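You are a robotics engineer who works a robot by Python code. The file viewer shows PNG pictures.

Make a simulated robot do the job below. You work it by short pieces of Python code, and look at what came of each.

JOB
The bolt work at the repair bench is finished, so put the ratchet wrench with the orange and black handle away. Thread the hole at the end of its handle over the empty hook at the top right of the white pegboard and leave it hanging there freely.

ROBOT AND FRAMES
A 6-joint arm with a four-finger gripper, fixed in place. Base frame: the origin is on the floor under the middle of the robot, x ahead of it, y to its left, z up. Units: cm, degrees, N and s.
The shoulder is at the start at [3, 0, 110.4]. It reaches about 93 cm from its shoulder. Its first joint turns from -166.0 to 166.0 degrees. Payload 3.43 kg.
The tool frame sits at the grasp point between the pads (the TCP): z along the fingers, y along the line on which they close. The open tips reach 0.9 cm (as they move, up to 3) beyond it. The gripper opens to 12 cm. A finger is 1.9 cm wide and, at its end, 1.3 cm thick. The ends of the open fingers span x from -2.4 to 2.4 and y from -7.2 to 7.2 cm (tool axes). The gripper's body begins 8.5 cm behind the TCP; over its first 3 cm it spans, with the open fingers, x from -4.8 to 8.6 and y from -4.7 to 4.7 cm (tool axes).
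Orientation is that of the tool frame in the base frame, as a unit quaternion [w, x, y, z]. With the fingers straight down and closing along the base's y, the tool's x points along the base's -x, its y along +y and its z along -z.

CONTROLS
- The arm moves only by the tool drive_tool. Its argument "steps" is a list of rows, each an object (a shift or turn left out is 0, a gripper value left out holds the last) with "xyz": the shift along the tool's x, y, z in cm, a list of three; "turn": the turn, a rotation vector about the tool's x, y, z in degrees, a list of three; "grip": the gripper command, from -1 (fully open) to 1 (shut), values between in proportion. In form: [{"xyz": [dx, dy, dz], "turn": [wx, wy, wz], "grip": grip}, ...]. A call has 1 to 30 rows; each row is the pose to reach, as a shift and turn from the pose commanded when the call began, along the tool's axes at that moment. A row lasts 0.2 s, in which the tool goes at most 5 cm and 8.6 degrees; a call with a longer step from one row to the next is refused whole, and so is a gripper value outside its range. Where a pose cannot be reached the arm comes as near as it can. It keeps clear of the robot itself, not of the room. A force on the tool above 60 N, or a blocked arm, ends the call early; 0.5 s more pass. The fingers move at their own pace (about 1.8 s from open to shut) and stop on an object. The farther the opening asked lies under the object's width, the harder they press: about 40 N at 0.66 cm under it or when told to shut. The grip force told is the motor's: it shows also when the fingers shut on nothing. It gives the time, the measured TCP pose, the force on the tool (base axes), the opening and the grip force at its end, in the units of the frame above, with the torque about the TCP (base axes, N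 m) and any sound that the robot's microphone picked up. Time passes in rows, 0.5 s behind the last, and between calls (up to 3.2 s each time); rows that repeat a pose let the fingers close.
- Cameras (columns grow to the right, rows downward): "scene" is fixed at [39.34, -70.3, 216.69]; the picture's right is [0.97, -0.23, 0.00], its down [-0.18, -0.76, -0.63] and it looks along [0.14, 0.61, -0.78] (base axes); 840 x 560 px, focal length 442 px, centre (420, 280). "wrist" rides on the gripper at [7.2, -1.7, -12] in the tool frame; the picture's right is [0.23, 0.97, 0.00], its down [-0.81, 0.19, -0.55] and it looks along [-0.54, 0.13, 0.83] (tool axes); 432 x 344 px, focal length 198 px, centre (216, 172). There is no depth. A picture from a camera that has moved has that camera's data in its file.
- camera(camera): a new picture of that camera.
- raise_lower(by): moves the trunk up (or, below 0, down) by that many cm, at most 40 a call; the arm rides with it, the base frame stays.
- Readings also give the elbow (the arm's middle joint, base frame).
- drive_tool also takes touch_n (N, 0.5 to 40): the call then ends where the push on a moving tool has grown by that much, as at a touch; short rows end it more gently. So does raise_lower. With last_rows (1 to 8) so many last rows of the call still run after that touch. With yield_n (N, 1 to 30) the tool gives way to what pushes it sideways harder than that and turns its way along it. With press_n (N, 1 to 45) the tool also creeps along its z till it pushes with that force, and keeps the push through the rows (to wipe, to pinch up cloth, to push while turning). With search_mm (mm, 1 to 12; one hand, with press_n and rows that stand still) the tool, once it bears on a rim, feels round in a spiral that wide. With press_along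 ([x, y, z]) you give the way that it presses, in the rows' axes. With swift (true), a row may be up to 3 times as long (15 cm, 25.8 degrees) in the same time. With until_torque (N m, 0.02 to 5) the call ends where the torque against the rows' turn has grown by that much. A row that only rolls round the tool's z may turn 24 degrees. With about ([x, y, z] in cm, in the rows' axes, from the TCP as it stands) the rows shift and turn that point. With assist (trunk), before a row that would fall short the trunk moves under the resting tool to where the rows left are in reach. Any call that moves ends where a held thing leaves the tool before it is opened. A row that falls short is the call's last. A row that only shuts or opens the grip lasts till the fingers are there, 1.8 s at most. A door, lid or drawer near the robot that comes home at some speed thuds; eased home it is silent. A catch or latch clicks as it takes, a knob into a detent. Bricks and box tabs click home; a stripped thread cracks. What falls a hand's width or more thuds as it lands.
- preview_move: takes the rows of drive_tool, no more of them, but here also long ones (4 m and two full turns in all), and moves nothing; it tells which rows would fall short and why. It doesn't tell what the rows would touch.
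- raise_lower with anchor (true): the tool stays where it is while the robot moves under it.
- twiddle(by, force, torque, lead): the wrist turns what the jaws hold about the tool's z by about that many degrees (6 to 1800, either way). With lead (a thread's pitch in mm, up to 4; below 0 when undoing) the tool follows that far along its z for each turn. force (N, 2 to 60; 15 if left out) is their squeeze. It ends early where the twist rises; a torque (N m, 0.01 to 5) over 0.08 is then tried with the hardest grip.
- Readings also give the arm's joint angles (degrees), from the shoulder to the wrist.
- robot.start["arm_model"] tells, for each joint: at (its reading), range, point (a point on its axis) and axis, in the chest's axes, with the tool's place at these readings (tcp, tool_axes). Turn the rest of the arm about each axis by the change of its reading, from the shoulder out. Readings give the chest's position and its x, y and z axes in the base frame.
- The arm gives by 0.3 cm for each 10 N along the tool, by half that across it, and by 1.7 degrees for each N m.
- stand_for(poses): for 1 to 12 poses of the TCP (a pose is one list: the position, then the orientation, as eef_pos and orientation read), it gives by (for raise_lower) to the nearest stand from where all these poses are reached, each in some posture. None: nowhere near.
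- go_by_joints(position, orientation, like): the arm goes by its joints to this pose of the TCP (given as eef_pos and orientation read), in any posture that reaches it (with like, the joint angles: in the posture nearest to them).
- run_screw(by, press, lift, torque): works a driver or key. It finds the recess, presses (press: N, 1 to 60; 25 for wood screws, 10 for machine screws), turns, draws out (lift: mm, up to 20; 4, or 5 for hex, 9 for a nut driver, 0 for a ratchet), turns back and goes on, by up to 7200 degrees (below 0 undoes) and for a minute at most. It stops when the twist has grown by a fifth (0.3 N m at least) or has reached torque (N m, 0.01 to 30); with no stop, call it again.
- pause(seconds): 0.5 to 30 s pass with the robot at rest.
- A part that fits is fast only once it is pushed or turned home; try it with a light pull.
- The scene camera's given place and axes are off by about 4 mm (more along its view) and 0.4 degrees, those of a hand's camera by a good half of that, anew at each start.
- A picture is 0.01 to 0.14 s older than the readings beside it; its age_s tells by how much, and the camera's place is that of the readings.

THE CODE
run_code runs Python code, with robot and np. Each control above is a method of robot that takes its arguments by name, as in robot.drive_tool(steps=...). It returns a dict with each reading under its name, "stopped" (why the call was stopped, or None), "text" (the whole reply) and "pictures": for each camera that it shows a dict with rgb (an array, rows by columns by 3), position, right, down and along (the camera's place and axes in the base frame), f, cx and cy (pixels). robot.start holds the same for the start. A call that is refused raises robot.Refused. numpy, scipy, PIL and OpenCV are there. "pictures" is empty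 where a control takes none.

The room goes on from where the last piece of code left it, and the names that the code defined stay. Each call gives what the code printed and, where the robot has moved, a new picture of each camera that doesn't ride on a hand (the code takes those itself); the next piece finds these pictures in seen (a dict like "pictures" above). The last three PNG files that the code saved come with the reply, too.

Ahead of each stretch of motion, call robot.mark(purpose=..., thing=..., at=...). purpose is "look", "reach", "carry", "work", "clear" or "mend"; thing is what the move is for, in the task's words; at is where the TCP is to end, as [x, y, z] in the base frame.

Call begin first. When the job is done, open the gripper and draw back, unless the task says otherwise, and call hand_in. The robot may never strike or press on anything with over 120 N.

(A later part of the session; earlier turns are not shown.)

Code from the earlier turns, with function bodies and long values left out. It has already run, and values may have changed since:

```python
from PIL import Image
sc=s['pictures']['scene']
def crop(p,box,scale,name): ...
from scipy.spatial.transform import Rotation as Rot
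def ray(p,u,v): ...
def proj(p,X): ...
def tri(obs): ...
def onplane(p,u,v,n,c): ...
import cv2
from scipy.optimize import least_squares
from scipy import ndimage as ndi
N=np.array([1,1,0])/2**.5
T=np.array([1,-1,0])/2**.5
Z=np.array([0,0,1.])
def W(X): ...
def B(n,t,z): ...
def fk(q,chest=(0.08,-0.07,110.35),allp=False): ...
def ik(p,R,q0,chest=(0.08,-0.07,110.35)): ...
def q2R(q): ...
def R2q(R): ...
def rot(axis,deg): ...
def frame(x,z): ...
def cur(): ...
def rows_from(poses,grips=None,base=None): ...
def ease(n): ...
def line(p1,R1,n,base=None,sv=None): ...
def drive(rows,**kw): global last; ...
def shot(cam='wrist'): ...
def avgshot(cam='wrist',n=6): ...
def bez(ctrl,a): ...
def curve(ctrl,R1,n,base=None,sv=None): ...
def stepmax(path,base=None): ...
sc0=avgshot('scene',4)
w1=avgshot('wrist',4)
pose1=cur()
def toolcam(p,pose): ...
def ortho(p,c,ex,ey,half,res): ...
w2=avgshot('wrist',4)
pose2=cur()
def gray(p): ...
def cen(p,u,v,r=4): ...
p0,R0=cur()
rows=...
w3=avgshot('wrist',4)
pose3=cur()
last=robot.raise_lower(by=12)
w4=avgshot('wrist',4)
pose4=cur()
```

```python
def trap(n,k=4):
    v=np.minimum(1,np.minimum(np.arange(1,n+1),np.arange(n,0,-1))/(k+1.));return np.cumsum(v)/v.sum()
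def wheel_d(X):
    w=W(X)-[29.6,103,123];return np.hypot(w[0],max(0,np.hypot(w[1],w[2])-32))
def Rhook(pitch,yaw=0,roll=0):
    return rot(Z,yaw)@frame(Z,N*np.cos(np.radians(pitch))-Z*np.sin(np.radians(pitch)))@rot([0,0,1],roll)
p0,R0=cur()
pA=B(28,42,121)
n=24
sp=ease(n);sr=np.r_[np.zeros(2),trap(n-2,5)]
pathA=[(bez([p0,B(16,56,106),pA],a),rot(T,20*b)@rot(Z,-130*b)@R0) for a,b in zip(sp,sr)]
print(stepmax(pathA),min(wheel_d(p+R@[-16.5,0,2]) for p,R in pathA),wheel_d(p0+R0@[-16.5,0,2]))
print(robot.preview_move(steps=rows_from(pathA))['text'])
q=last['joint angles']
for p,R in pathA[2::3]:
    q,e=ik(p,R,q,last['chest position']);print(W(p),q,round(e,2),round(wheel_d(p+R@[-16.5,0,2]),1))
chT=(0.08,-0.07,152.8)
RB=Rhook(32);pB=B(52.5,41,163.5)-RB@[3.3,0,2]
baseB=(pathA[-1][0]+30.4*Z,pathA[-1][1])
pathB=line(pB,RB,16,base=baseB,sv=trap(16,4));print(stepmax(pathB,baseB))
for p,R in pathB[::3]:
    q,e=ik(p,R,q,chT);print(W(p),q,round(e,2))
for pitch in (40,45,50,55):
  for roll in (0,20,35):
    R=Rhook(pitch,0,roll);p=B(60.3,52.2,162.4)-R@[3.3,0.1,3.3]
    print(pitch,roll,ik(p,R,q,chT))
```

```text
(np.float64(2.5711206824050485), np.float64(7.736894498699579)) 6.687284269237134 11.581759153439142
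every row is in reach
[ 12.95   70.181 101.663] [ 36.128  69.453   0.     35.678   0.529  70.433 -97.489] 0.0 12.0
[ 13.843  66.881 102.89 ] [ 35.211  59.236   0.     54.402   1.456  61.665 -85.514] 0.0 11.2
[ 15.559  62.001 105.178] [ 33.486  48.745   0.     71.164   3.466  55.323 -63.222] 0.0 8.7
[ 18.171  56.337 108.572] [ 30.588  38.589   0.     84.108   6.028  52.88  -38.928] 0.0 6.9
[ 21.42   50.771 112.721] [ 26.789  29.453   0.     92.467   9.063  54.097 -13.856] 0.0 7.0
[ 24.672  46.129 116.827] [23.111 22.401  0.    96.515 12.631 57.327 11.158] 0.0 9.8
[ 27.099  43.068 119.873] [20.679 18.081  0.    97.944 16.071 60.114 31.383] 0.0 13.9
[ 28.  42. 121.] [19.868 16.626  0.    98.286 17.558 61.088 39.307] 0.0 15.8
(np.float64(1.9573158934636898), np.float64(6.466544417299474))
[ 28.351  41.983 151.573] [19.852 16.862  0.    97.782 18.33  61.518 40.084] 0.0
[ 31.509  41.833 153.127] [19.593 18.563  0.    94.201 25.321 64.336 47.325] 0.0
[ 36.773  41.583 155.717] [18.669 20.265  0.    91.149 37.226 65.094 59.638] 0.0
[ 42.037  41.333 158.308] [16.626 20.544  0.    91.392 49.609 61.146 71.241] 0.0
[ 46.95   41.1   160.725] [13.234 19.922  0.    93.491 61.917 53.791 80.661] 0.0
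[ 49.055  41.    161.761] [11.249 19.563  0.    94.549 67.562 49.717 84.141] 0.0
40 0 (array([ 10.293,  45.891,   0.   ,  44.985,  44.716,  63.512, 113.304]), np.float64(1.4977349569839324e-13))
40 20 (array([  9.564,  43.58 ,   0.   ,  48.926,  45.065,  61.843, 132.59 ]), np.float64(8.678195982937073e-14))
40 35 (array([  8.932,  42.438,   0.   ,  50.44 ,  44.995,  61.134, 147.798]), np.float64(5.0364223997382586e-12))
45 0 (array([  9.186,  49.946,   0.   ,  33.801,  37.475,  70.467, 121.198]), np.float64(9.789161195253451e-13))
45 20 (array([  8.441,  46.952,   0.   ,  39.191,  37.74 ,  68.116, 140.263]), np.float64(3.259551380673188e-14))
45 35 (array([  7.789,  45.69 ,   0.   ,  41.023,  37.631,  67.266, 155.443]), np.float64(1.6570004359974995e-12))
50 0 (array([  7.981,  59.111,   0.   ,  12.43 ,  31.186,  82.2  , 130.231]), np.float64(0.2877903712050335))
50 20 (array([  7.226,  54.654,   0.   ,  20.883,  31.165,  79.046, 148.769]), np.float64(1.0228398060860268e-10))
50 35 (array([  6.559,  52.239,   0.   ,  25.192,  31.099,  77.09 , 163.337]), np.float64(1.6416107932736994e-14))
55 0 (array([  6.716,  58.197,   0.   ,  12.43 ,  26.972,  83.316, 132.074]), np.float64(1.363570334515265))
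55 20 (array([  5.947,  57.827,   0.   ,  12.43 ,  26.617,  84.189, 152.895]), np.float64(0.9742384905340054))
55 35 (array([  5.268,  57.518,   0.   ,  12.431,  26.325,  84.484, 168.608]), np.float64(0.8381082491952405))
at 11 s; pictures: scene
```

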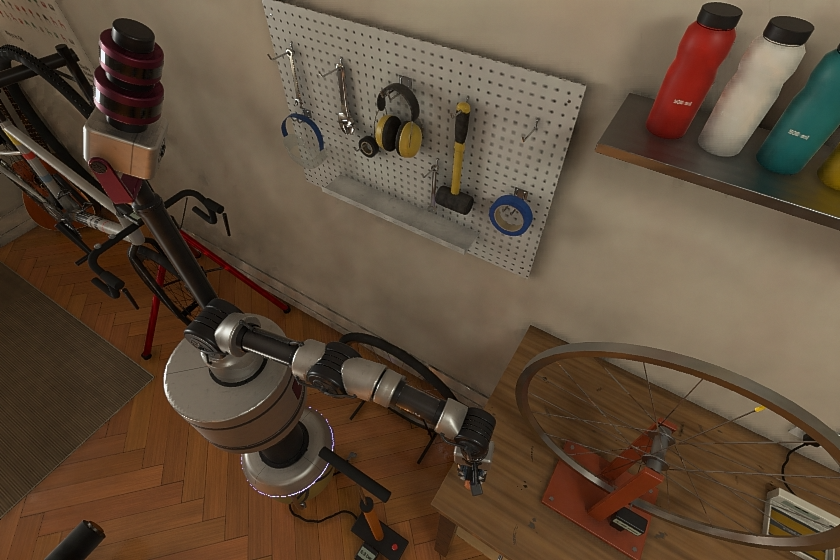

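```python
pathA=[(bez([p0,B(15,50,105),pA],a),rot(T,20*b)@rot(Z,-130*b)@R0) for a,b in zip(trap(n,4),sr)]
print(stepmax(pathA),min(wheel_d(p+R@[-16.5,0,2]) for p,R in pathA))
pv=robot.preview_move(steps=rows_from(pathA))['text'];print(pv)
assert pv.startswith('every')
robot.mark(purpose='carry',thing='ratchet wrench to the empty hook at the top right of the pegboard',at=[float(x) for x in pB])
drive(rows_from(pathA));assert last['stopped'] is None
last=robot.raise_lower(by=30.4);print(last['text']);assert last['stopped'] is None
pathB=line(pB,RB,16,sv=trap(16,4))
pv=robot.preview_move(steps=rows_from(pathB))['text'];print(pv)
assert pv.startswith('every')
drive(rows_from(pathB))
w5=avgshot('wrist',4);pose5=cur()
crop(w5,(0,0,432,344),3,'a.png')
crop(w5,(195,80,265,140),16,'c.png')
```

```text
(np.float64(2.0945976161869075), np.float64(7.736894498699579)) 9.009738239538427
every row is in reach
time_s: 16.6
eef_pos: [49.27, -9.85, 121.09]
orientation: [0.01, 0.549, 0.823, 0.146]
wrist_force: [-0.3, 1.6, -1.4]
moment: [0.18, 0.07, 0.0]
width: 2.9
grip_force: 39.7
joint angles: [20.4, 16.4, 0.0, 98.4, 18.4, 61.3, 38.7]
elbow: [15.84, -4.9, 155.3]
joints allow a turn about the tool's z of: [130.0, -210.0]
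trunk travel left (down, up): [-13.5, 30.5]
chest position: [0.08, -0.07, 122.41]
chest axes: [[1.0, 0.0, -0.0001], [0.0, 1.0, 0.0], [0.0001, 0.0, 1.0]]
time_s: 20.9
eef_pos: [49.41, -9.93, 151.44]
orientation: [0.011, 0.548, 0.824, 0.145]
wrist_force: [0.0, -0.3, -2.5]
moment: [0.18, 0.11, -0.02]
width: 2.9
grip_force: 39.8
joint angles: [20.3, 16.5, 0.0, 98.6, 18.3, 60.9, 38.7]
elbow: [15.51, -4.82, 185.51]
trunk travel left (down, up): [-43.9, 0.1]
chest position: [0.03, 0.04, 152.73]
chest axes: [[1.0, 0.0, -0.0001], [0.0, 1.0, 0.0], [0.0001, 0.0, 1.0]]
every row is in reach
time_s: 24.8
eef_pos: [63.62, 5.87, 161.74]
orientation: [-0.183, 0.808, 0.337, 0.447]
wrist_force: [-1.3, 0.3, -2.9]
moment: [0.06, -0.01, 0.0]
width: 2.9
grip_force: 39.9
joint angles: [11.2, 19.5, 0.0, 94.6, 67.3, 49.7, 84.0]
elbow: [18.11, -3.05, 184.7]
joints allow a turn about the tool's z of: [80.0, -250.0]
trunk travel left (down, up): [-43.9, 0.1]
chest position: [0.02, 0.05, 152.74]
chest axes: [[1.0, 0.0, 0.0], [0.0, 1.0, -0.0001], [0.0, 0.0001, 1.0]]
at 25 s; pictures: scene, a.png, c.png
```

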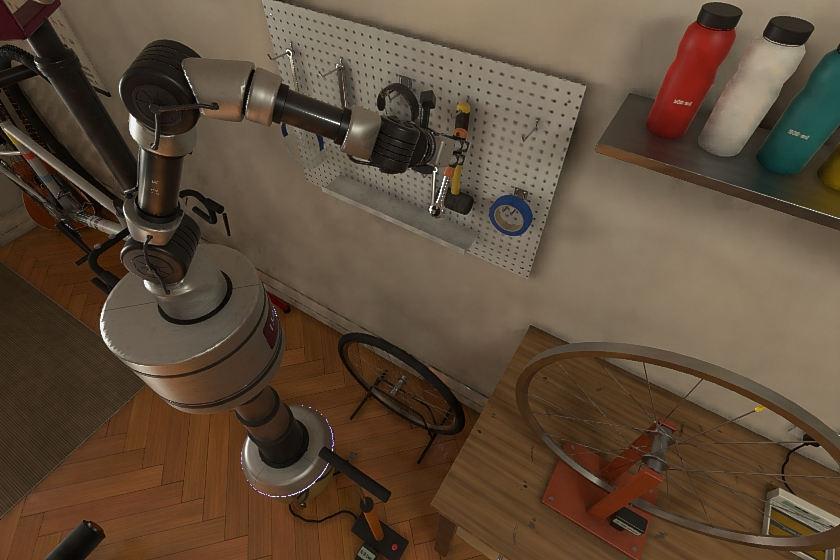

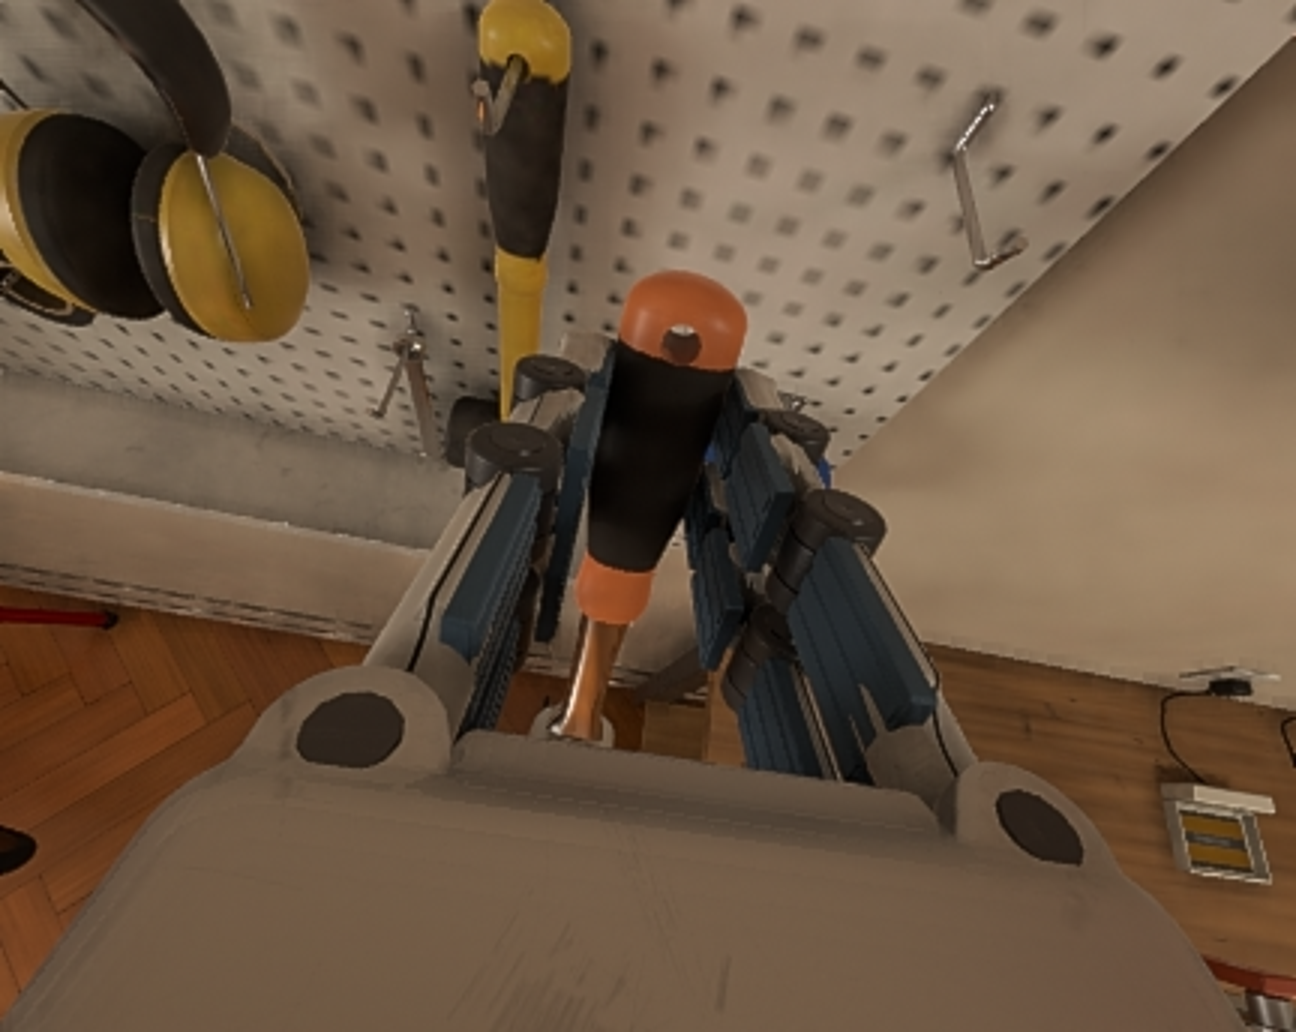

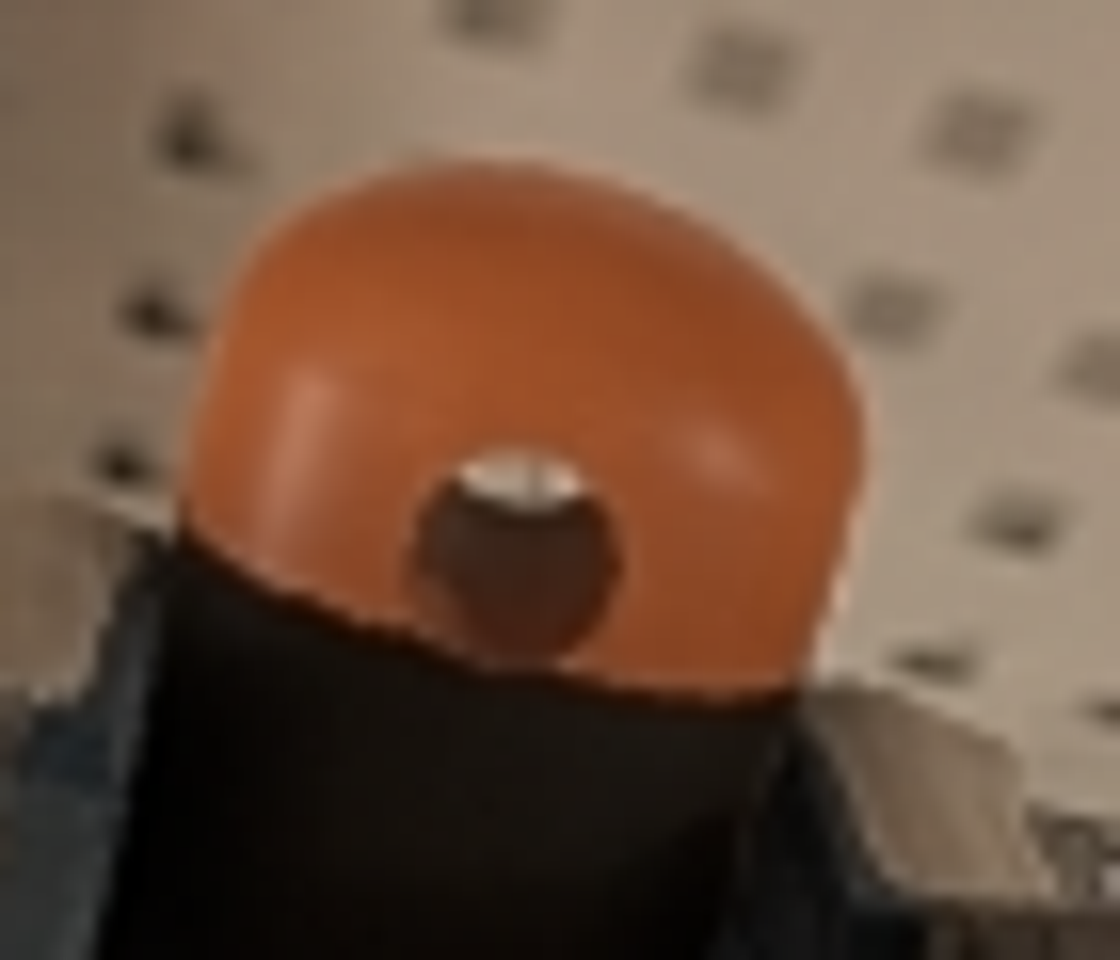

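```python
crop(w5,(300,20,360,100),14,'a.png')
obs={'top':((992,97),(620,240)),'root':((958,152),(560,450)),'bend':((983,262),(300,730)),'tip':((1019,245),(283,655))}
for k,(a,b) in obs.items():
    X,r=tri([(w5,a[0]/3,a[1]/3),(sc,510+b[0]/22,108+b[1]/22)]);print(k,W(X),r)
for t0 in (52.0,52.3):
    Q=np.array([W(onplane(w5,a[0]/3,a[1]/3,T,t0)) for a,b in obs.values()]);print(Q,np.degrees(np.arctan2(np.diff(Q[:,2]),-np.diff(Q[:,0]))))
im=ortho(w5,B(65,52.1,161),N,-Z,(6,3),.01)
Image.fromarray(im).save('b.png')
im=ortho(w5,B(69.2,48,155),T,-Z,(14,12),.025)
Image.fromarray(im).save('c.png')
```

```text
top [ 69.114  52.201 162.26 ] [array([-0.186,  0.466]), array([ 0.036, -0.244])]
root [ 68.699  52.198 160.154] [array([-0.393,  0.981]), array([ 0.127, -0.523])]
bend [ 61.798  52.183 160.637] [array([-0.236,  0.404]), array([ 0.075, -0.226])]
tip [ 60.821  52.171 162.143] [array([-0.828,  1.527]), array([ 0.247, -0.716])]
[[ 68.743  52.    162.476]
 [ 68.379  52.    160.448]
 [ 61.552  52.    160.864]
 [ 60.664  52.    162.423]] [-79.813   3.483  60.318]
[[ 69.352  52.3   162.202]
 [ 68.979  52.3   160.127]
 [ 61.993  52.3   160.552]
 [ 61.084  52.3   162.147]] [-79.813   3.483  60.318]
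at 25 s; pictures: a.png, b.png, c.png
```

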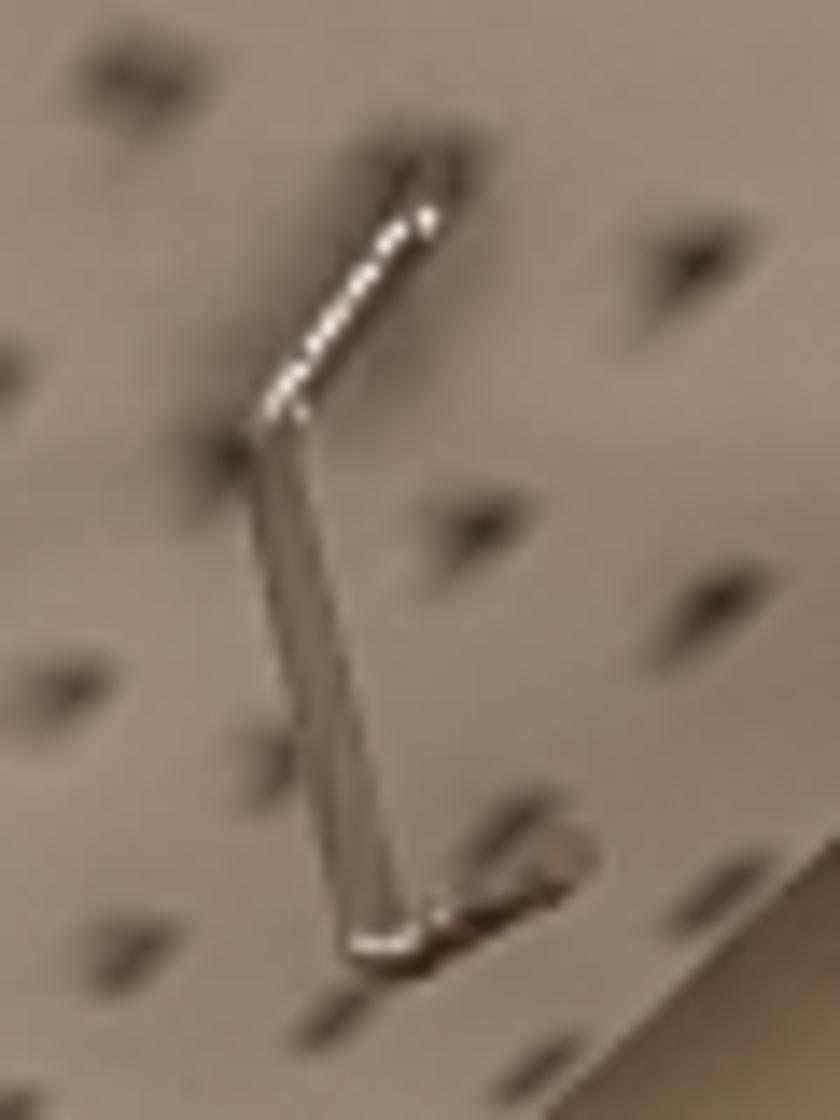

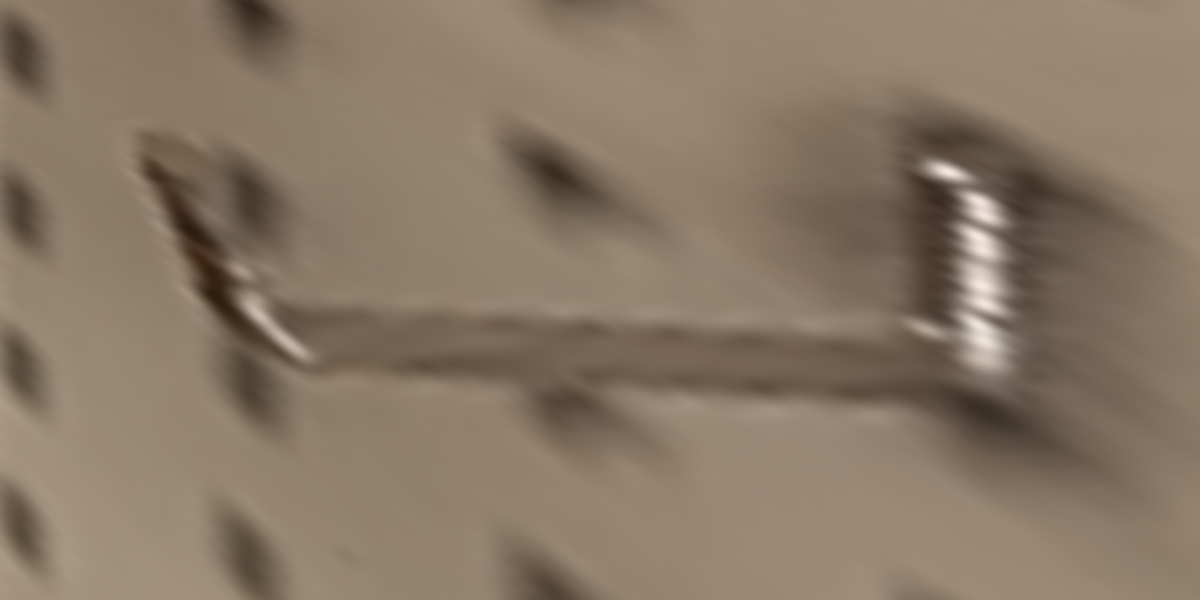

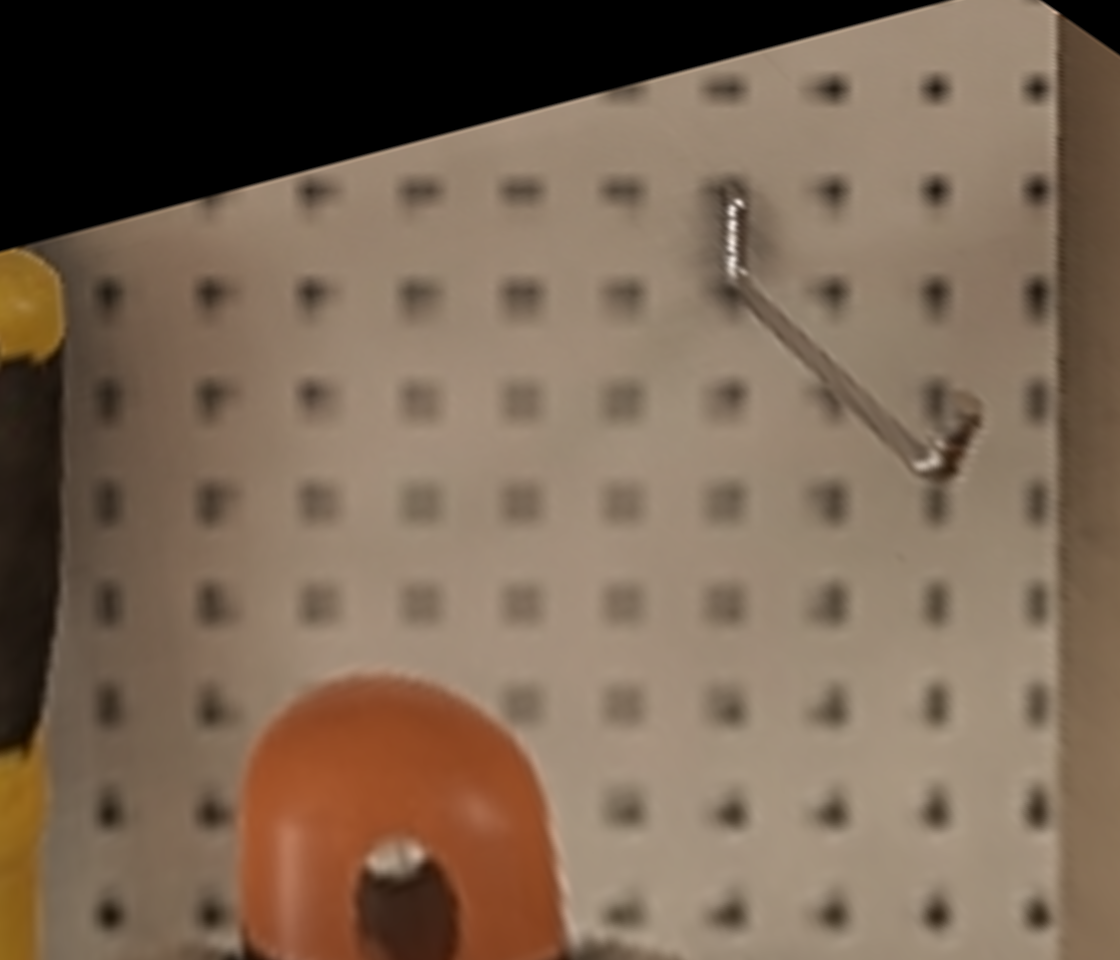

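```python
def orthog(p,c,ex,ey,half,res):
    a=np.arange(-half[0],half[0],res);b=np.arange(-half[1],half[1],res)
    A,Bb=np.meshgrid(a,b);X=c+A[...,None]*ex+Bb[...,None]*ey
    uv=proj(p,X)-.5
    return cv2.remap(gray(p).astype(np.float32),uv[...,0].astype(np.float32),uv[...,1].astype(np.float32),cv2.INTER_CUBIC)
EX,EY=np.eye(3)[:2]
def match(pa,pb,X,half,res,srch):
    a=orthog(pa,X,EX,EY,(half,half),res);b=orthog(pb,X,EX,EY,(half+srch*res,half+srch*res),res)
    a=cv2.GaussianBlur(a,(0,0),2);b=cv2.GaussianBlur(b,(0,0),2)
    m=cv2.matchTemplate(b,a,cv2.TM_CCOEFF_NORMED);j,i=np.unravel_index(m.argmax(),m.shape)
    if min(i,j)<1 or i>m.shape[1]-2 or j>m.shape[0]-2: return None,0
    f=lambda l,c,r:.5*(l-r)/(l-2*c+r)
    return proj(pb,X+EX*(i+f(*m[j,i-1:i+2])-srch)*res+EY*(j+f(*m[j-1:j+2,i])-srch)*res),m.max()
cams=[w1,w2,w3,w4]
feats=[((290,270),86.1,.8),((312,250),86.1,.5),((338,269),86.1,.5),((299,300),86.1,.6),((204,301),86.1,.4),((292,480),86.1,1.2),((982,129),86.2,.6),((1200,60),0,7),((1240,130),0,6),((1130,50),0,7),((1030,40),0,6)]
O=[];X0=[]
for k,(uv,z,h) in enumerate(feats):
    X=onplane(w1,uv[0]/3,uv[1]/3,Z,z);X0.append(X);O.append((0,k,np.array(uv)/3))
    for ci in (1,2,3):
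        u,sco=match(w1,cams[ci],X,h,.025 if z>50 else .125,16)
        print(k,ci,round(float(sco),2),None if u is None else u-proj(cams[ci],X),end=' | ')
        if sco>.8:O.append((ci,k,u))
    print()
def adj(p,x):
    o=dict(p);R=Rot.from_rotvec(np.radians(x[3:6])).as_matrix();o['position']=p['position']+x[:3]
    for k in('right','down','along'):o[k]=R@p[k]
    return o
def res(x):
    cs=[adj(c,x[6*i:6*i+6]) for i,c in enumerate(cams)];zt=x[24];P=x[25:].reshape(-1,2)
    r=[(proj(cs[ci],np.r_[P[k],zt if feats[k][1]>50 else 0])-u)/.15 for ci,k,u in O]
    A=x[:24].reshape(4,6)
    return np.r_[np.concatenate(r),A[:,:3].ravel()/.08,(A[:,3:]-A[:,3:].mean(0)).ravel()/.15,A[:,3:].mean(0)/.25]
r=least_squares(res,np.r_[np.zeros(24),86.1,np.array(X0)[:,:2].ravel()],loss='soft_l1')
print(r.x[:24].reshape(4,6),r.x[24],np.abs(r.fun).max(),r.fun.std())
cs=[adj(c,r.x[6*i:6*i+6]) for i,c in enumerate(cams)];ztab=r.x[24]
print('hole',tri([(cs[0],208+455/22,46+458/22),(cs[1],160+529/8,75+290/8)]))
print('L',tri([(cs[0],208+150/22,46+455/22),(cs[1],160+371/8,75+272/8)]),'R',tri([(cs[0],208+770/22,46+620/22),(cs[1],160+670/8,75+352/8)]))
crop(w2,(205,85,255,125),22,'a.png')
crop(w5,(217,104,237,126),45,'b.png')
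crop(w5,(318,72,348,96),36,'c.png')
```

```text
0 1 1.0 [0.818 0.177] | 0 2 1.0 [-0.699 -2.586] | 0 3 1.0 [-0.622 -0.161] | 
1 1 0.99 [0.834 0.227] | 1 2 1.0 [-0.785 -2.714] | 1 3 0.99 [-0.605 -0.226] | 
2 1 0.99 [0.835 0.201] | 2 2 0.99 [-0.685 -2.603] | 2 3 0.99 [-0.515 -0.117] | 
3 1 1.0 [0.786 0.185] | 3 2 1.0 [-0.602 -2.452] | 3 3 0.99 [-0.638 -0.128] | 
4 1 0.99 [0.845 0.057] | 4 2 0.72 [ 0.378 -2.007] | 4 3 0.99 [-0.664 -0.158] | 
5 1 0.99 [0.634 0.   ] | 5 2 0.99 [-0.465 -1.902] | 5 3 0.99 [-0.607 -0.059] | 
6 1 0.25 [-4.354  5.22 ] | 6 2 0.26 [-4.276  1.246] | 6 3 0.73 [-2.456  1.599] | 
7 1 1.0 [-0.026  0.769] | 7 2 1.0 [0.576 0.278] | 7 3 0.99 [ 0.396 -5.125] | 
8 1 0.99 [0.503 0.47 ] | 8 2 0.95 [-0.223  0.84 ] | 8 3 0.32 [-0.548  0.193] | 
9 1 1.0 [0.076 0.8  ] | 9 2 1.0 [0.693 0.195] | 9 3 1.0 [ 0.227 -5.197] | 
10 1 1.0 [0.47  0.588] | 10 2 1.0 [1.15  0.018] | 10 3 0.0 None | 
[[-0.018  0.031  0.042 -0.118 -0.051  0.026]
 [-0.008 -0.015  0.017 -0.237 -0.074  0.013]
 [ 0.029  0.09  -0.011 -0.06  -0.137  0.346]
 [-0.002 -0.19  -0.05   0.704  0.021 -0.408]] 85.88732628779677 6.53069064628113 1.1685203054391533
hole (array([ 57.948, -44.511,  88.45 ]), [array([ 0.252, -0.069]), array([-0.362,  0.055])])
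L (array([ 59.381, -44.802,  87.71 ]), [array([ 0.216, -0.02 ]), array([-0.304, -0.005])]) R (array([ 56.792, -43.497,  87.774]), [array([-0.529,  0.124]), array([ 0.722, -0.19 ])])
at 25 s; pictures: a.png, b.png, c.png
```

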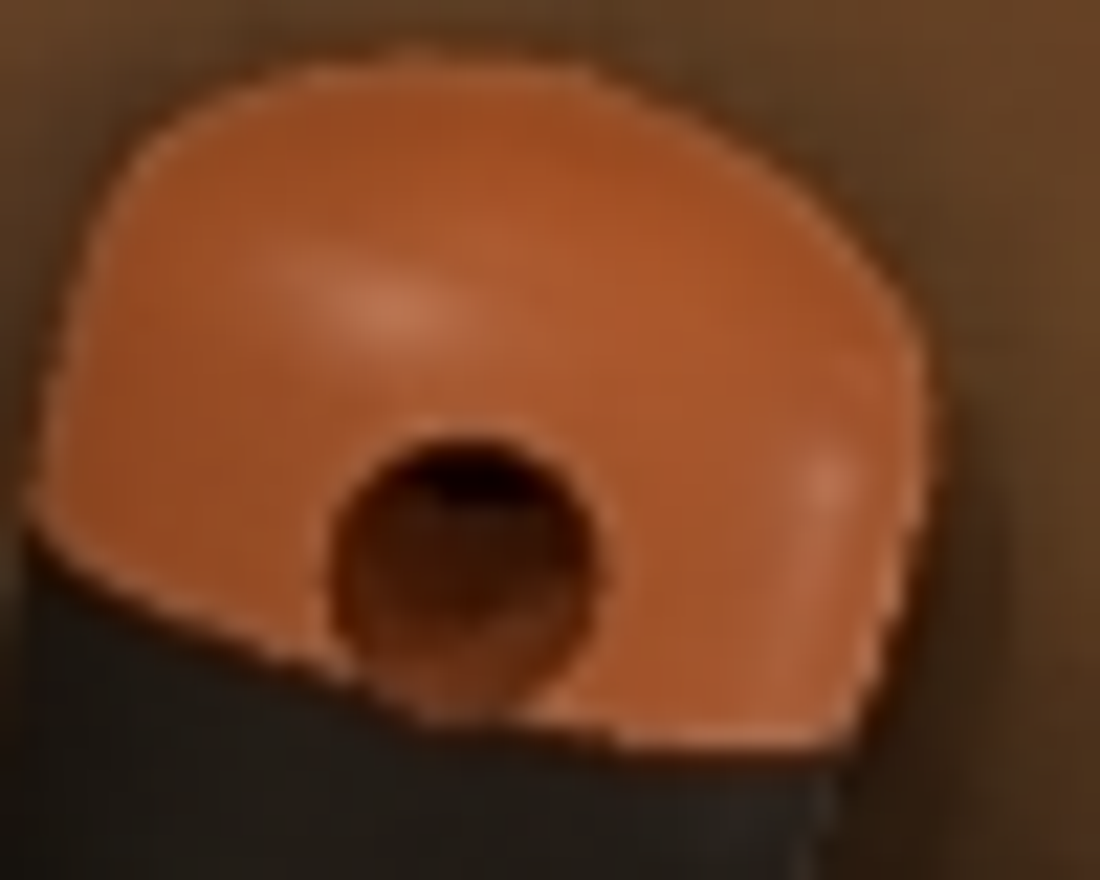

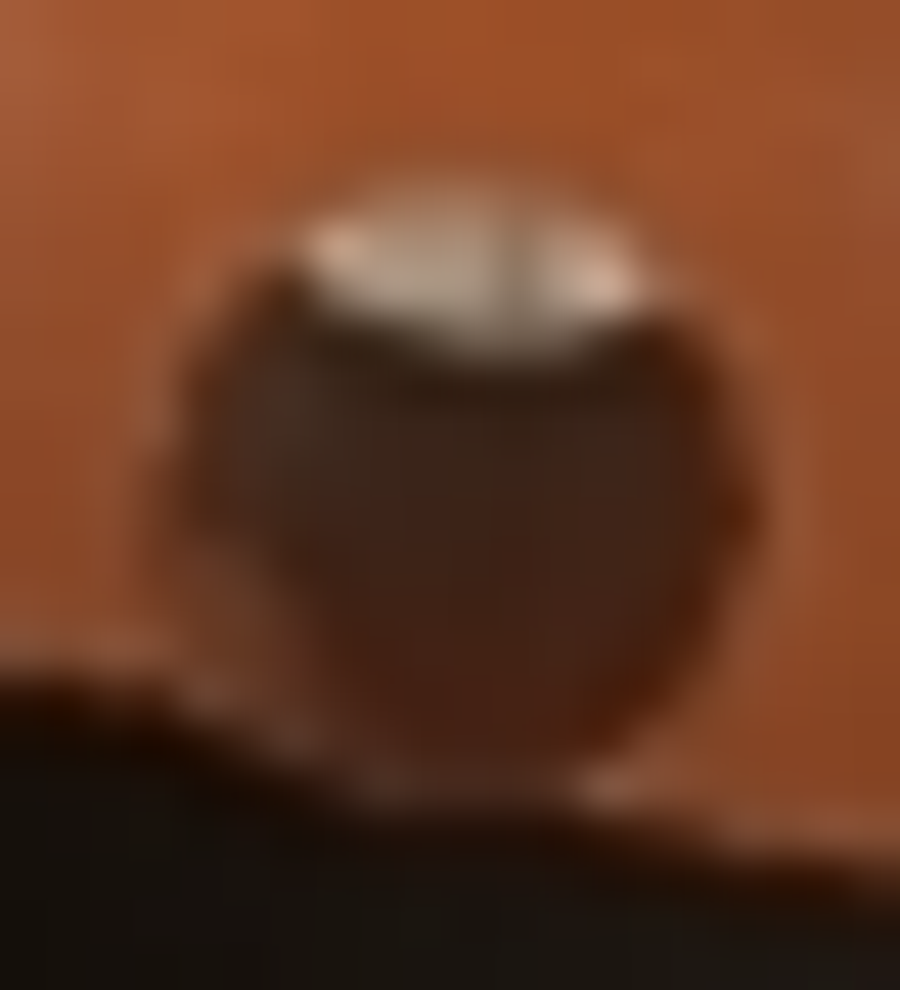

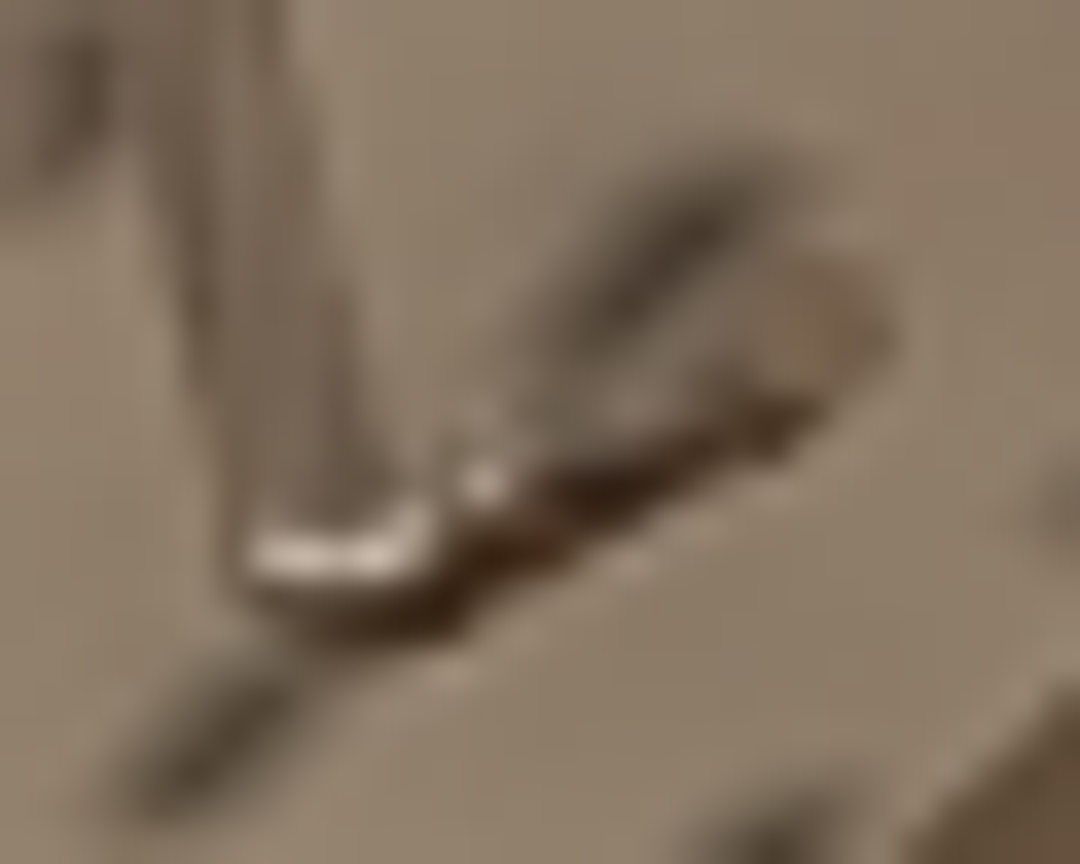

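```python
for nm,w_,ps in (('1',w1,pose1),('2',w2,pose2),('3',w3,pose3),('4',w4,pose4),('5',w5,pose5)):
    t_=toolcam(w_,ps);print(nm,t_['position'],t_['along'],t_['right'])
O=[o for o in O if not(o[0]==3 and o[1]>=7)]
r=least_squares(res,np.r_[np.zeros(24),86.1,np.array(X0)[:,:2].ravel()],loss='soft_l1')
print(r.x[:24].reshape(4,6),r.x[24],np.abs(r.fun).max(),r.fun.std())
cs=[adj(c,r.x[6*i:6*i+6]) for i,c in enumerate(cams)];ztab=r.x[24]
Hh,_=tri([(cs[0],208+455/22,46+458/22),(cs[1],205+467/22,85+580/22)]);print(Hh,_)
dist=np.linalg.norm(Hh-cs[2]['position']);print(dist,proj(cs[2],Hh))
t5=toolcam(w5,pose5)
o,d=ray(t5,227.3,114.9);Hn=o+d*dist;print('near',Hn,'dia',13.6/197.6*(d@t5['along'])*dist)
for L in (2.0,2.2,2.4):
    Hf=onplane(t5,228.1,105.9,Z,Hn[2]+L);print(L,Hf,np.degrees((Hf-Hn)[:2]/L))
print('vertical in tool',pose3[1].T@-Z)
# far rim in w1: the dark disc
for L in (2.0,2.2,2.4):
    print(onplane(cs[0],208+473/22,46+415/22,Z,Hh[2]-L)-Hh)
# wire
for a,b in [((205,400),(368,370)),((140,100),(297,70))]:
    d1=ray(w5,318+a[0]/36,72+a[1]/36)[1];d2=ray(w5,318+b[0]/36,72+b[1]/36)[1]
    axs=-N*np.cos(.06)+Z*np.sin(.06)
    n1=np.cross(d1,axs);n2=np.cross(d2,axs);ang=np.arccos(n1@n2/np.linalg.norm(n1)/np.linalg.norm(n2))
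    v=B(61.6,52,160.8)-w5['position'];print('wire',ang*np.linalg.norm(np.cross(v,axs)))
Q=np.array([W(onplane(w5,u,v,T,52.0)) for u,v in [(300+275/14,20+470/14),(318+218/36,72+85/36),(318+286/36,72+385/36),(318+335/36,72+600/36),(318+805/36,72+330/36)]]);print(Q,np.degrees(np.arctan2(np.diff(Q[:,2]),-np.diff(Q[:,0]))))
```

```text
1 [  7.154  -1.774 -12.023] [-0.54   0.126  0.832] [0.229 0.973 0.001]
2 [  7.085  -1.612 -12.041] [-0.539  0.126  0.833] [0.229 0.973 0.001]
3 [  7.368  -1.82  -11.945] [-0.538  0.127  0.833] [ 0.229  0.973 -0.001]
4 [  7.112  -1.675 -11.865] [-0.54   0.125  0.832] [0.23  0.973 0.003]
5 [  7.127  -1.611 -12.096] [-0.538  0.127  0.833] [0.231 0.973 0.001]
[[-0.006 -0.017  0.014  0.052  0.037 -0.118]
 [ 0.004 -0.047  0.003 -0.04   0.012 -0.084]
 [ 0.025  0.099 -0.011  0.076 -0.056  0.169]
 [-0.023 -0.005 -0.006  0.002  0.069  0.014]] 85.95166312187139 4.531413131904098 0.7144517391730256
[ 57.929 -44.502  88.496] [array([ 0.195, -0.059]), array([-0.281,  0.042])]
13.440059406684597 [226.732 116.018]
near [3.374 0.018 0.707] dia 0.8873509547495968
2.0 [3.445 0.155 2.707] [2.043 3.932]
2.2 [3.395 0.179 2.907] [0.562 4.196]
2.4 [3.346 0.203 3.107] [-0.673  4.416]
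vertical in tool [-0.     0.077  0.997]
[ 0.05  -0.055 -2.   ]
[ 0.064 -0.046 -2.2  ]
[ 0.079 -0.036 -2.4  ]
wire 0.431357587579713
wire 0.42904639093149566
[[ 67.842  52.    160.432]
 [ 63.866  52.    160.637]
 [ 62.417  52.    160.727]
 [ 61.43   52.    160.789]
 [ 60.637  52.    162.509]] [ 2.953  3.561  3.614 65.226]
at 25 s; pictures: none, as the robot has not moved
```

```python
Hn=np.array([3.374,0.018,0.707])+(np.array([7.17,-1.70,-12.0])-t5['position'])   # near face, for nominal camera place
CAMP=np.array([7.17,-1.70,-12.0])
def camR(p): 
    M=np.c_[p['right'],p['down'],p['along']];U,S,V=np.linalg.svd(M);return U@V
CAMR=Rot.from_matrix([ps[1].T@camR(w_) for w_,ps in ((w1,pose1),(w2,pose2),(w3,pose3),(w4,pose4),(w5,pose5))]).mean().as_matrix()
ha=np.array([0,.075,.997]);HL=2.35
Hc=Hn+ha*HL/2; HR=frame([1,0,0],ha);print(Hn,Hc)
def tool_for(hc,pitch,roll=0,yaw=0):
    R=Rhook(pitch,yaw,roll)@HR.T;return hc-R@Hc,R
tip=B(60.6,52.0,162.5)
for pitch in (44,48,52):
  for roll in (0,15,30):
    a=Rhook(pitch)[:,2]
    p,R=tool_for(tip-a*1.5,pitch,roll)
    q,e=ik(p,R,last['joint angles'],last['chest position'])
    print(pitch,roll,q,round(e,2),robot.preview_move(steps=rows_from(line(p,R,12)))['text'][:150])
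# grid fit
def holes(p,nb,mask):
    g=orthog(p,B(nb,48,155),T,-Z,(14,14),.05)
    d=1-ndi.gaussian_filter(g,3)/(ndi.median_filter(g[::2,::2],21).repeat(2,0).repeat(2,1)+1e-3)
    mx=(d==ndi.maximum_filter(d,31))&(d>.1);out=[]
    for v,u in zip(*np.nonzero(mx)):
        if min(u,v)<16 or max(u,v)>543: continue
        Wt=np.clip(d[v-15:v+16,u-15:u+16]-.25*d[v,u],0,None);yy,xx=np.mgrid[-15:16,-15:16]
        X=B(nb,48-14+.05*(u+(Wt*xx).sum()/Wt.sum()),155+14-.05*(v+(Wt*yy).sum()/Wt.sum()))
        uv=proj(p,X)
        if 4<uv[0]<428 and 4<uv[1]<340 and mask[int(uv[1]),int(uv[0])]: out.append(np.r_[uv,W(X)[1:]])
    return np.array(out)
gm=np.ones((344,432),np.uint8)
cv2.fillPoly(gm,[(np.array([(0,1032),(140,800),(350,660),(460,460),(460,420),(505,400),(510,350),(555,325),(612,325),(622,280),(670,262),(720,272),(755,310),(755,360),(785,375),(835,420),(835,480),(895,510),(900,570),(990,750),(1100,820),(1260,1032)])/3).astype(np.int32)],0)
gme=cv2.erode(gm,np.ones((7,7),np.uint8))
h5=holes(w5,69.2,gme);h5=h5[(h5[:,2]>38)&(h5[:,2]<58.5)&(h5[:,3]>145)]
ij=np.round((h5[:,2:]-[52.15,162.3])/2.58);ok=np.linalg.norm((h5[:,2:]-[52.15,162.3])-ij*2.58,axis=1)<.3
h5=h5[ok];ij=ij[ok];print(len(h5))
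def resg(x):
    c=adj(w5,np.r_[0,0,0,x[3:6]]);X=np.array([B(x[0],x[1]+2.54*i,x[2]+2.54*j) for i,j in ij])
    return np.r_[((proj(c,X)-h5[:,:2])/.3).ravel(),x[3:6]/.3]
rg=least_squares(resg,[69,52,162.3,0,0,0],loss='soft_l1');print(rg.x,rg.fun.std()*.3)
```

```text
[ 3.417 -0.071  0.803] [3.417 0.017 1.974]
44 0 [ 10.403  60.912   0.     12.428  39.708  82.209 126.096] 0.08 every row is in reach
44 15 [ 10.118  52.133   0.     30.525  41.716  74.402 134.896] 0.0 every row is in reach
44 30 [  9.646  48.275   0.     38.108  43.095  70.461 147.36 ] 0.0 every row is in reach
48 0 [  9.474  59.987   0.     12.429  36.209  83.019 128.013] 0.88 would fall short: row 11, 12 (row 11: the arm is stretched; short by 0.8 cm and 1.0 degrees; no clear posture reaches the last pose from here; it does
48 15 [  9.194  59.865   0.     12.428  36.795  83.515 143.195] 0.27 would fall short: row 12 (row 12: the arm is stretched; short by 0.3 cm and 0.0 degrees; no clear posture reaches the last pose from here; it does wit
48 30 [  8.722  53.533   0.     25.122  37.779  77.81  154.534] 0.0 every row is in reach
52 0 [  8.517  59.153   0.     12.429  32.826  83.849 129.734] 1.71 would fall short: row 10, 11, 12 (row 10: the arm is stretched; short by 0.9 cm and 1.0 degrees; no clear posture reaches the last pose from here; it 
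52 15 [  8.228  59.02    0.     12.43   33.4    84.335 144.964] 1.1 would fall short: row 10, 11, 12 (row 10: the arm is stretched; short by 0.3 cm and 1.0 degrees; no clear posture reaches the last pose from here; it 
52 30 [  7.743  58.785   0.     12.429  33.656  84.447 160.408] 0.58 would fall short: row 11, 12 (row 11: the arm is stretched; short by 0.4 cm and 1.0 degrees; no clear posture reaches the last pose from here; it does
50
[ 68.777  51.875 162.334   0.06    0.167   0.157] 0.2863031333015373
at 25 s; pictures: scene
```

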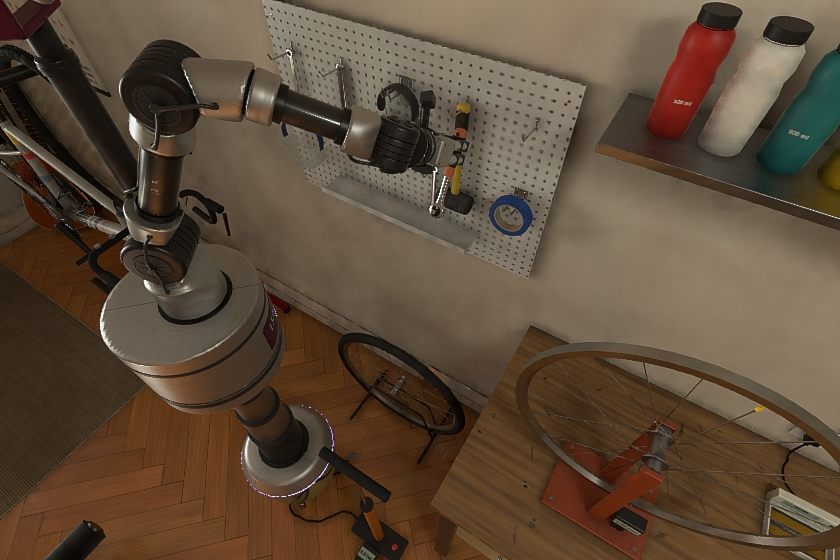

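```python
c5=adj(w5,np.r_[0,0,0,rg.x[3:6]]);NB,T0,Z0=rg.x[:3]
Q=np.array([W(onplane(c5,u,v,T,T0)) for u,v in [(300+352/14,20+312/14),(300+275/14,20+470/14),(318+286/36,72+385/36),(318+335/36,72+600/36),(318+805/36,72+330/36)]]);print(Q)
tip=B(*Q[-1]);bend=B(*Q[-2]);root=B(*Q[1])
def cam_at(p,R):
    M=R@CAMR;return dict(position=p+R@CAMP,right=M[:,0],down=M[:,1],along=M[:,2],f=197.6,cx=216.,cy=172.)
PITCH,ROLL,YAW=48,38,-4
Rh=Rhook(PITCH,YAW,ROLL)
p6,R6=tool_for(tip-Rh[:,2]*(HL/2+1.3)-Rh[:,0]*2.0,PITCH,ROLL,YAW)
print(W(p6),ik(p6,R6,last['joint angles'],last['chest position']),proj(cam_at(p6,R6),np.array([tip,bend,root]))*3)
p7,R7=tool_for(tip-Rh[:,2]*(HL/2+.3),PITCH,ROLL,YAW)
p8,R8=tool_for(tip+Rh[:,2]*(.6),PITCH,ROLL,YAW)
print(ik(p7,R7,last['joint angles'],last['chest position']),ik(p8,R8,last['joint angles'],last['chest position']))
path=line(p6,R6,13);print(stepmax(path))
print(robot.preview_move(steps=rows_from(path+[(p7,R7),(p8,R8)]))['text'])
print(min(np.linalg.norm(p+R@np.array([x,y,3.1])-tip) for p,R in path for x in(3.4,4.4) for y in (-1.2,0,1.2)))
```

```text
[[ 68.395  51.875 161.448]
 [ 67.826  51.875 160.381]
 [ 62.384  51.875 160.7  ]
 [ 61.396  51.875 160.766]
 [ 60.597  51.875 162.488]]
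[ 54.631  48.218 162.881] (array([  7.94 ,  39.567,   0.   ,  51.889,  39.075,  64.264, 157.985]), np.float64(7.184336434414255e-15)) [[706.587 224.357]
 [711.551 237.338]
 [643.015  78.784]]
(array([  7.389,  45.897,   0.   ,  39.814,  37.315,  68.441, 162.335]), np.float64(1.7560849391456833e-14)) (array([  6.417,  48.192,   0.   ,  38.235,  37.11 ,  67.283, 162.701]), np.float64(3.10015649058834e-14))
(np.float64(1.1177824170182509), np.float64(5.210494858946844))
every row is in reach
1.6963825604373848
at 25 s; pictures: scene
```

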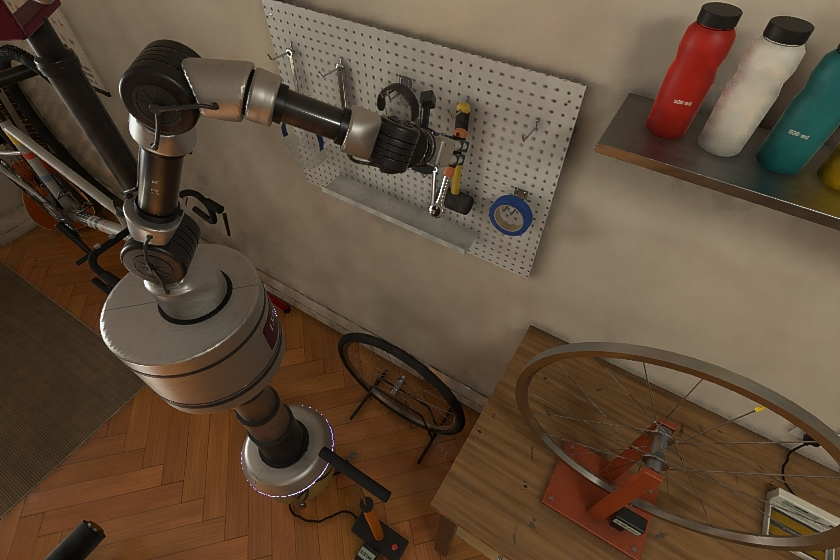

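```python
PITCH,ROLL,YAW=49,38,-3.5
Rh=Rhook(PITCH,YAW,ROLL)
p6,R6=tool_for(tip-Rh[:,2]*(HL/2+1.2)-Rh[:,0]*1.8,PITCH,ROLL,YAW)
p7,R7=tool_for(tip-Rh[:,2]*(HL/2+.3),PITCH,ROLL,YAW)
print(ik(p7,R7,last['joint angles'],last['chest position']))
path=line(p6,R6,13)
robot.mark(purpose='carry',thing='hole of the ratchet wrench to the tip of the empty hook',at=[float(x) for x in p7])
drive(rows_from(path))
w6=avgshot('wrist',6);pose6=cur();s6=avgshot('scene',4)
print(W(pose6[0]-p6),np.degrees(Rot.from_matrix(R6.T@pose6[1]).as_rotvec()))
print(proj(w6,np.array([tip,bend,root])))
crop(w6,(0,0,432,344),3,'a.png')
crop(w6,(185,0,285,130),8,'b.png')
crop(s6,(440,70,560,190),8,'c.png')
```

```text
(array([  7.281,  47.47 ,   0.   ,  36.187,  36.139,  70.892, 163.674]), np.float64(1.0896585128476642e-13))
time_s: 27.8
eef_pos: [72.84, 4.39, 163.01]
orientation: [-0.259, 0.927, 0.038, 0.27]
wrist_force: [-0.6, 0.7, -2.3]
moment: [-0.06, -0.14, -0.04]
width: 2.9
grip_force: 39.7
joint angles: [7.8, 41.0, 0.0, 48.8, 37.8, 66.2, 159.3]
elbow: [28.76, -3.48, 176.96]
joints allow a turn about the tool's z of: [10.0, -330.0]
trunk travel left (down, up): [-43.9, 0.1]
chest position: [0.02, 0.05, 152.74]
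chest axes: [[1.0, 0.0, 0.0], [0.0, 1.0, -0.0001], [0.0, 0.0001, 1.0]]
[-0.174 -0.004 -0.007] [-0.016  0.239  0.015]
[[232.946  76.452]
 [234.741  80.234]
 [212.064  26.057]]
at 28 s; pictures: scene, a.png, b.png, c.png
```

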